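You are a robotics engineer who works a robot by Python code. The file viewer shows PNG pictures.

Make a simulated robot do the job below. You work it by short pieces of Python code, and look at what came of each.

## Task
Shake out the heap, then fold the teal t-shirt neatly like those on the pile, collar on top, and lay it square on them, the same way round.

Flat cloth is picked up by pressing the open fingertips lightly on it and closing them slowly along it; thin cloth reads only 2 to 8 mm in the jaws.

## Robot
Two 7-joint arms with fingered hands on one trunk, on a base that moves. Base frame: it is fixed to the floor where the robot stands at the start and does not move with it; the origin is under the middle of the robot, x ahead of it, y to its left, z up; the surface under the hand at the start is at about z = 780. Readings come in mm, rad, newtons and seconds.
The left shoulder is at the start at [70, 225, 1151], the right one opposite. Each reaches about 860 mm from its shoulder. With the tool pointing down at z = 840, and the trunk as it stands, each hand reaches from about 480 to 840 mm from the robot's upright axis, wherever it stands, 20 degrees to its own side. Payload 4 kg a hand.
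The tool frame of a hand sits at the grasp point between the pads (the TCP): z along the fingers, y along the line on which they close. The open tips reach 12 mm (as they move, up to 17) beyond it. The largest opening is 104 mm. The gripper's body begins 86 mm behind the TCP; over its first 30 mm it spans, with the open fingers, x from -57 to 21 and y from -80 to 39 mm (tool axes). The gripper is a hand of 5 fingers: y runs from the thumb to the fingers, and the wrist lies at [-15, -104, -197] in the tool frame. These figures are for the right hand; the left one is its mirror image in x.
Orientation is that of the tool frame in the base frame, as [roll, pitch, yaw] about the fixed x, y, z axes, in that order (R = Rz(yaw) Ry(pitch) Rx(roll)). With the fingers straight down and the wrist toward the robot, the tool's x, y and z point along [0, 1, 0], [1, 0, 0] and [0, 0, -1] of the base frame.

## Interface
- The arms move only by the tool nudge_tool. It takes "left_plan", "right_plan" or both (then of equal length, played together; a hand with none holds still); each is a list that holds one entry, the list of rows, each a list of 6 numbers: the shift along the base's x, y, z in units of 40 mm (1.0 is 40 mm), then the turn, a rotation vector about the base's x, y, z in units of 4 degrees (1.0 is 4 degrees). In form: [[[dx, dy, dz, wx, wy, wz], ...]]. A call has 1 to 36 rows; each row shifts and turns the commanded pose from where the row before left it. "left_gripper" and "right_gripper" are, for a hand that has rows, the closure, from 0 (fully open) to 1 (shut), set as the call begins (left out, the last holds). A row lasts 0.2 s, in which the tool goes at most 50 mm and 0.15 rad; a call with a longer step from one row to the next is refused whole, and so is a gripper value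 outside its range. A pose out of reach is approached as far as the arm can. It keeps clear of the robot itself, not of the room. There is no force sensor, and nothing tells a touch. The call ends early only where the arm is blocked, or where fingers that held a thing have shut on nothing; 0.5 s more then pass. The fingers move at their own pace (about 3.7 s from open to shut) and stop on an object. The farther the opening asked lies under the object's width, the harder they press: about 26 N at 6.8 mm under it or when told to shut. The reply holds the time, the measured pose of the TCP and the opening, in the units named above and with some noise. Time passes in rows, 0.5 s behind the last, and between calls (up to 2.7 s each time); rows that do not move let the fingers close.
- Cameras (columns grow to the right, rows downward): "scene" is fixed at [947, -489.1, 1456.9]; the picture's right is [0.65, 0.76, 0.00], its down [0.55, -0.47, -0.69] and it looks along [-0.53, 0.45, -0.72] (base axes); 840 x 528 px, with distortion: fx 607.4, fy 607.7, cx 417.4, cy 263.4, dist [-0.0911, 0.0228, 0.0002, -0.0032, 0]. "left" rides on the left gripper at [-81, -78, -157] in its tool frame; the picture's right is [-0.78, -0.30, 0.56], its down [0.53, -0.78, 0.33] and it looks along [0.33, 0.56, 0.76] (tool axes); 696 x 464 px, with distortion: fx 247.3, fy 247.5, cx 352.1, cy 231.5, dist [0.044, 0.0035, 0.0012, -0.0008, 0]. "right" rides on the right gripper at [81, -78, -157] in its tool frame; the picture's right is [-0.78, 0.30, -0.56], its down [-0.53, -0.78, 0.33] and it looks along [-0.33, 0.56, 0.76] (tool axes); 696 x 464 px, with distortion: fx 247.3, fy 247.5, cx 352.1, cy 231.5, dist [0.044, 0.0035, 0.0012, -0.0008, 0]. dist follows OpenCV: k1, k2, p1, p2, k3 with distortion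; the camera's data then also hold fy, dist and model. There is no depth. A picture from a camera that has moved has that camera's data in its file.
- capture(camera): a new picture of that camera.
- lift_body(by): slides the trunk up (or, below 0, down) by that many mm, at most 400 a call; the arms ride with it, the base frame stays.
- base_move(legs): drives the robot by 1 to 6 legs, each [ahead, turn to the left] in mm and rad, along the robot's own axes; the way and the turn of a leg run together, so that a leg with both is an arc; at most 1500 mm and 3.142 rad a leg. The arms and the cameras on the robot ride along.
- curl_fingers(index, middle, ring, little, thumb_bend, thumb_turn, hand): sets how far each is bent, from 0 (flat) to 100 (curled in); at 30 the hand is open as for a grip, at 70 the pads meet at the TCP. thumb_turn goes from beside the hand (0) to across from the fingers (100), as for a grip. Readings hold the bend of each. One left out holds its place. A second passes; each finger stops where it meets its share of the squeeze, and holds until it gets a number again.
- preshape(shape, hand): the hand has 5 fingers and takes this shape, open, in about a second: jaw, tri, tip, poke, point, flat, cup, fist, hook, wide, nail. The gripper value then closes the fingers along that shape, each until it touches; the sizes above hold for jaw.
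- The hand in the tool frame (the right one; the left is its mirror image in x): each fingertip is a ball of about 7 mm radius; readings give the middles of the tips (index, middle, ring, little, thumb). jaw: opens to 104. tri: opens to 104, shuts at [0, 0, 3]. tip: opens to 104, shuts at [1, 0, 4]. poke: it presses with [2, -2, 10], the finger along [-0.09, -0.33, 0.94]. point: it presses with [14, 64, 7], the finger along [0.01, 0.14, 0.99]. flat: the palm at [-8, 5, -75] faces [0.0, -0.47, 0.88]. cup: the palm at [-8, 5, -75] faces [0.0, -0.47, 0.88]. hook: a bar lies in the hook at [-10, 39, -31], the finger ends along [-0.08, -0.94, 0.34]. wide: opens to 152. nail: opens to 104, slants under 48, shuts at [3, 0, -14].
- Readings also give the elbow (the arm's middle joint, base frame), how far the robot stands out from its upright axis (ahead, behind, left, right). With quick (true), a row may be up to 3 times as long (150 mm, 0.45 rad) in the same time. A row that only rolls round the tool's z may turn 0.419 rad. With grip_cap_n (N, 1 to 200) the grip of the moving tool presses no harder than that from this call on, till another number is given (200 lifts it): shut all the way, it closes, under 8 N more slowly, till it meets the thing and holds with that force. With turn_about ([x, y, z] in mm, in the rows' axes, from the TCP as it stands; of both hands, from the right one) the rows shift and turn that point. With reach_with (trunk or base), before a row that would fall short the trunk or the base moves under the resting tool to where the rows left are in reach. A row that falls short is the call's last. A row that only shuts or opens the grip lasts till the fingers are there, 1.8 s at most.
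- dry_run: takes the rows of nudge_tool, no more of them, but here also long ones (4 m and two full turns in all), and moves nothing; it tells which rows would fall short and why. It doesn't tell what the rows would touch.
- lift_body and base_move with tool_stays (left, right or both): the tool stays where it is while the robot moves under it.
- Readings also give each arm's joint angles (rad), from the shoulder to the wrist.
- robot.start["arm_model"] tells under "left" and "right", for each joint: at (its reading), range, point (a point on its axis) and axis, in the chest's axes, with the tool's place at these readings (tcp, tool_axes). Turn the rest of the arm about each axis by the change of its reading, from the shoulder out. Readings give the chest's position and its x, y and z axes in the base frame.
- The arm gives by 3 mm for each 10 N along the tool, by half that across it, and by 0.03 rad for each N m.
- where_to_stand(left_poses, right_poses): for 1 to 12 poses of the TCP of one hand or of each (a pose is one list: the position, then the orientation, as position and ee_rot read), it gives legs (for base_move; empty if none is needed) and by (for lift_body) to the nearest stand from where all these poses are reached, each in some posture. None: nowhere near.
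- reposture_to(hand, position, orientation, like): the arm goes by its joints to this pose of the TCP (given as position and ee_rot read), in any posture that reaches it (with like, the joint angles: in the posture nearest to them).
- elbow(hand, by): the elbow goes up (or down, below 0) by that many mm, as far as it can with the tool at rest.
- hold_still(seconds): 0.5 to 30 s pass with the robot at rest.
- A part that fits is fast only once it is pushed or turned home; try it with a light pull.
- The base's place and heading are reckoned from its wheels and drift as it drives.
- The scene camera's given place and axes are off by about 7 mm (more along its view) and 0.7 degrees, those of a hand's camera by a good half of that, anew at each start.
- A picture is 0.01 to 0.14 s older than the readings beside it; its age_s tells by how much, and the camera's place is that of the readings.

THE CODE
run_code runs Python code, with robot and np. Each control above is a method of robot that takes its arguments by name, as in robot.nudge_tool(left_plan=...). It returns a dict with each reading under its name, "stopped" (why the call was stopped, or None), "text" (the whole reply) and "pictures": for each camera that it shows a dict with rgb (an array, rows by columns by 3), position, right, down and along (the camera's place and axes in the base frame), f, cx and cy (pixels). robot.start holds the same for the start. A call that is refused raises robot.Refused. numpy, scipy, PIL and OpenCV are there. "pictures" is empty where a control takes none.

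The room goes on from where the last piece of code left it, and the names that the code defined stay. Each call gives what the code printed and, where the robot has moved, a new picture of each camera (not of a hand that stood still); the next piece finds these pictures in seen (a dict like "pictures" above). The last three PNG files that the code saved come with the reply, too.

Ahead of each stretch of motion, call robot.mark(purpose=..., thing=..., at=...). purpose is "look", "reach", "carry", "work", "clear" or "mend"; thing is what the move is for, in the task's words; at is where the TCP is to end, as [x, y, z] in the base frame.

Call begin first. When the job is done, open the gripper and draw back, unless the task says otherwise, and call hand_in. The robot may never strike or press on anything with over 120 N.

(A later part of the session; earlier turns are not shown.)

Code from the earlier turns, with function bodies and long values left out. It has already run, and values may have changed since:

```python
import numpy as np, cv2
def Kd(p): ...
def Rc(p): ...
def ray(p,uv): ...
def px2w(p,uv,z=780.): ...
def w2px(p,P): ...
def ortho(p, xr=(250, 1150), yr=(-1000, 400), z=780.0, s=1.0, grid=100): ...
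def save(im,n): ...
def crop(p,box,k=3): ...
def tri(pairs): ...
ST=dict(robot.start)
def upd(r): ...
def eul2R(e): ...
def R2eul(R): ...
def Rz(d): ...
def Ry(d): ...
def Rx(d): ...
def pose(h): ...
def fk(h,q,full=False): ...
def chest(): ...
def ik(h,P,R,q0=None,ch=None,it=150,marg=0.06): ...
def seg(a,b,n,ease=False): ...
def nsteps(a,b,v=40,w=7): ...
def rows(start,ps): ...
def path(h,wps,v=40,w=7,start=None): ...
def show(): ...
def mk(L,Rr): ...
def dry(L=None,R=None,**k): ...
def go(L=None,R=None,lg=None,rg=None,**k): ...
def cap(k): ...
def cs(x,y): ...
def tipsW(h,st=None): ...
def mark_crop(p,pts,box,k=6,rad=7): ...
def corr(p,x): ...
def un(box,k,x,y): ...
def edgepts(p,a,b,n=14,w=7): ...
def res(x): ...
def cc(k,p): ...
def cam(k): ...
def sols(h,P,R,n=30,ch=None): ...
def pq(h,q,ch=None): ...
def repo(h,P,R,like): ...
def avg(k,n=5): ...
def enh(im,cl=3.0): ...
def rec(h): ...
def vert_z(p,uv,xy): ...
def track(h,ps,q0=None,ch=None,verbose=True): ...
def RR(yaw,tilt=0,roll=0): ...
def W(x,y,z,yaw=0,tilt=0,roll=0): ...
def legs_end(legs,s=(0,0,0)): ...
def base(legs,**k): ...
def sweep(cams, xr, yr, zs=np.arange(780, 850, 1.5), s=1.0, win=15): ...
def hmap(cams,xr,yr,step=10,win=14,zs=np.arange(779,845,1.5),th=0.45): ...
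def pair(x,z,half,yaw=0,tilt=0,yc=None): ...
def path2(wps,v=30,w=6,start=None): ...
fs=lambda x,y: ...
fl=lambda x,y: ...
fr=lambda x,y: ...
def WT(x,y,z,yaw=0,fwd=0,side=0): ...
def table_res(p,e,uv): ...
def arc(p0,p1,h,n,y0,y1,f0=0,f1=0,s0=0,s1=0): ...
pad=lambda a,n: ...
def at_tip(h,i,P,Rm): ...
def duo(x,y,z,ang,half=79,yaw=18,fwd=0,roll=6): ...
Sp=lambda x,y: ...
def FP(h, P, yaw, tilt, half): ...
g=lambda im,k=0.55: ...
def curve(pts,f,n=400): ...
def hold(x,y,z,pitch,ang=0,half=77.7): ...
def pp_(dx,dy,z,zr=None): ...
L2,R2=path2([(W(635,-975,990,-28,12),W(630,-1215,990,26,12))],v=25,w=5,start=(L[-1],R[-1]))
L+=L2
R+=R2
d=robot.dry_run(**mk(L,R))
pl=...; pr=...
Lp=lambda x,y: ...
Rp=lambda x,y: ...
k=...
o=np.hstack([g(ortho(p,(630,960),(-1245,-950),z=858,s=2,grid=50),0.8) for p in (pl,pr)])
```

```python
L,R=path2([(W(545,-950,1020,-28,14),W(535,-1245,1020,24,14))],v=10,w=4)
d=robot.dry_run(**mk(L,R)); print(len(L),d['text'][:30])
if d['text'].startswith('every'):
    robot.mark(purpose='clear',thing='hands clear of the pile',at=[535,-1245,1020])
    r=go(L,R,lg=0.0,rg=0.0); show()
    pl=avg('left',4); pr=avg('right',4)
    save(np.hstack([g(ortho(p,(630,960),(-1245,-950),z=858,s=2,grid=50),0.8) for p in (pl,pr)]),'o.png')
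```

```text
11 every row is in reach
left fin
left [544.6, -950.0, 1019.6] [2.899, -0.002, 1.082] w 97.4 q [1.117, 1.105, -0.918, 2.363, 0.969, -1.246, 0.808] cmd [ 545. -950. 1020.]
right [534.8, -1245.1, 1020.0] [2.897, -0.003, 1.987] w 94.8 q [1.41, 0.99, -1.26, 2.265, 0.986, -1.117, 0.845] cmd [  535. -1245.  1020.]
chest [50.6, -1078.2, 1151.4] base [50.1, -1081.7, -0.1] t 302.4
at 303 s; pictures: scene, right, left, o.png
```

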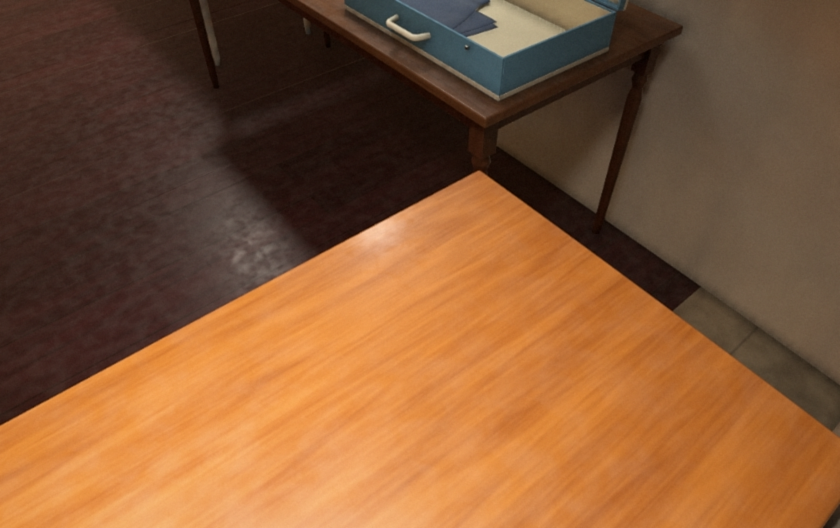

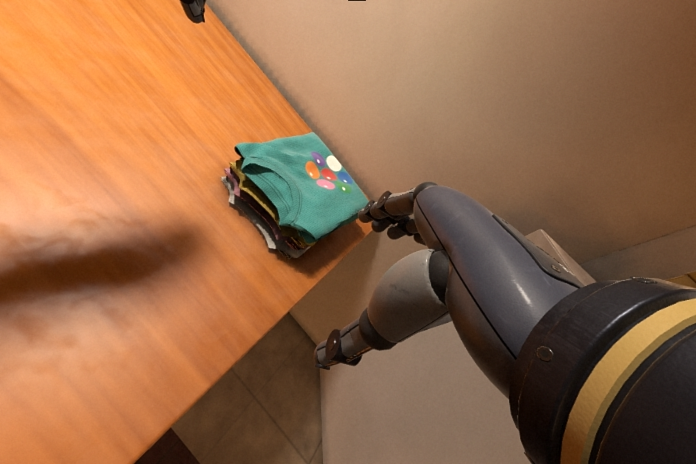

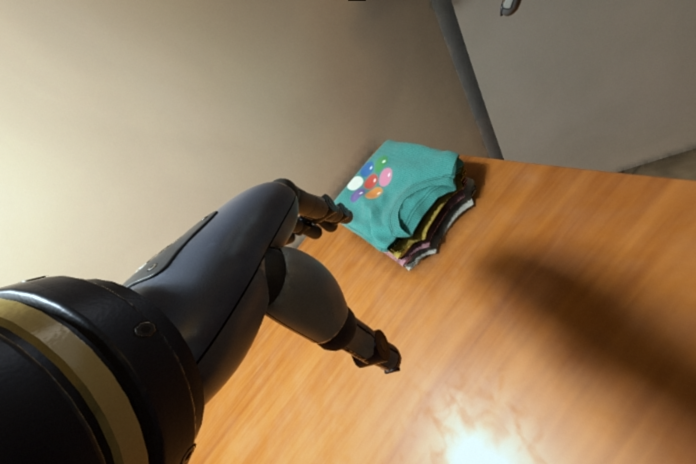

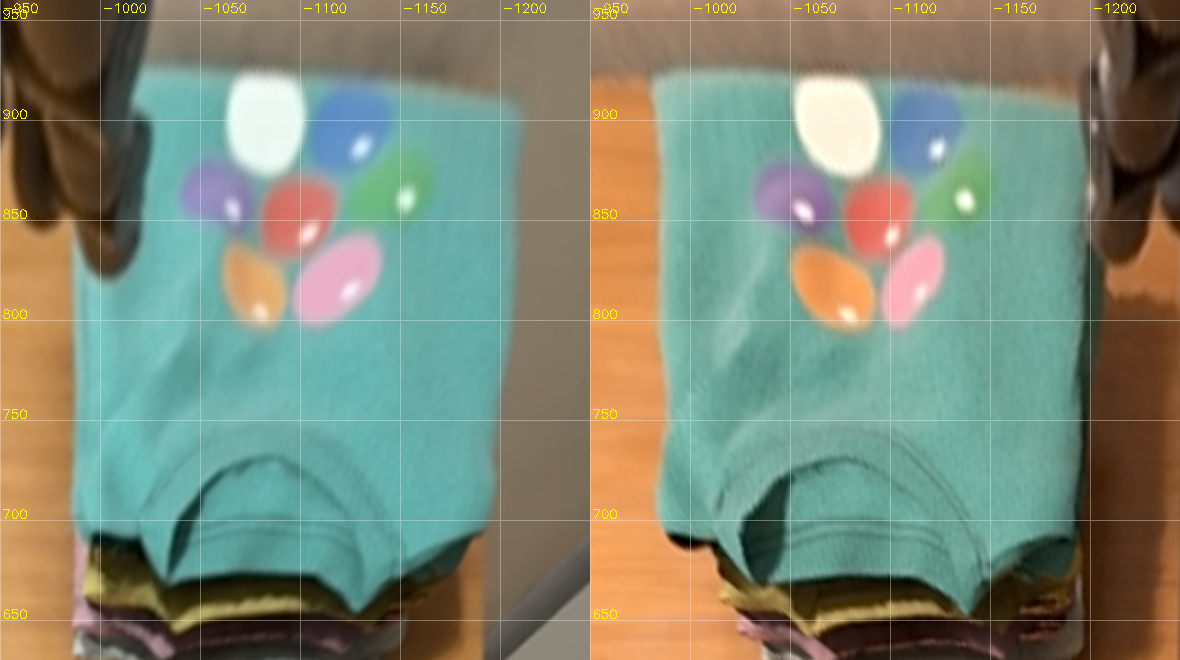

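Request:
hand_in()

```text
Handed in.
```

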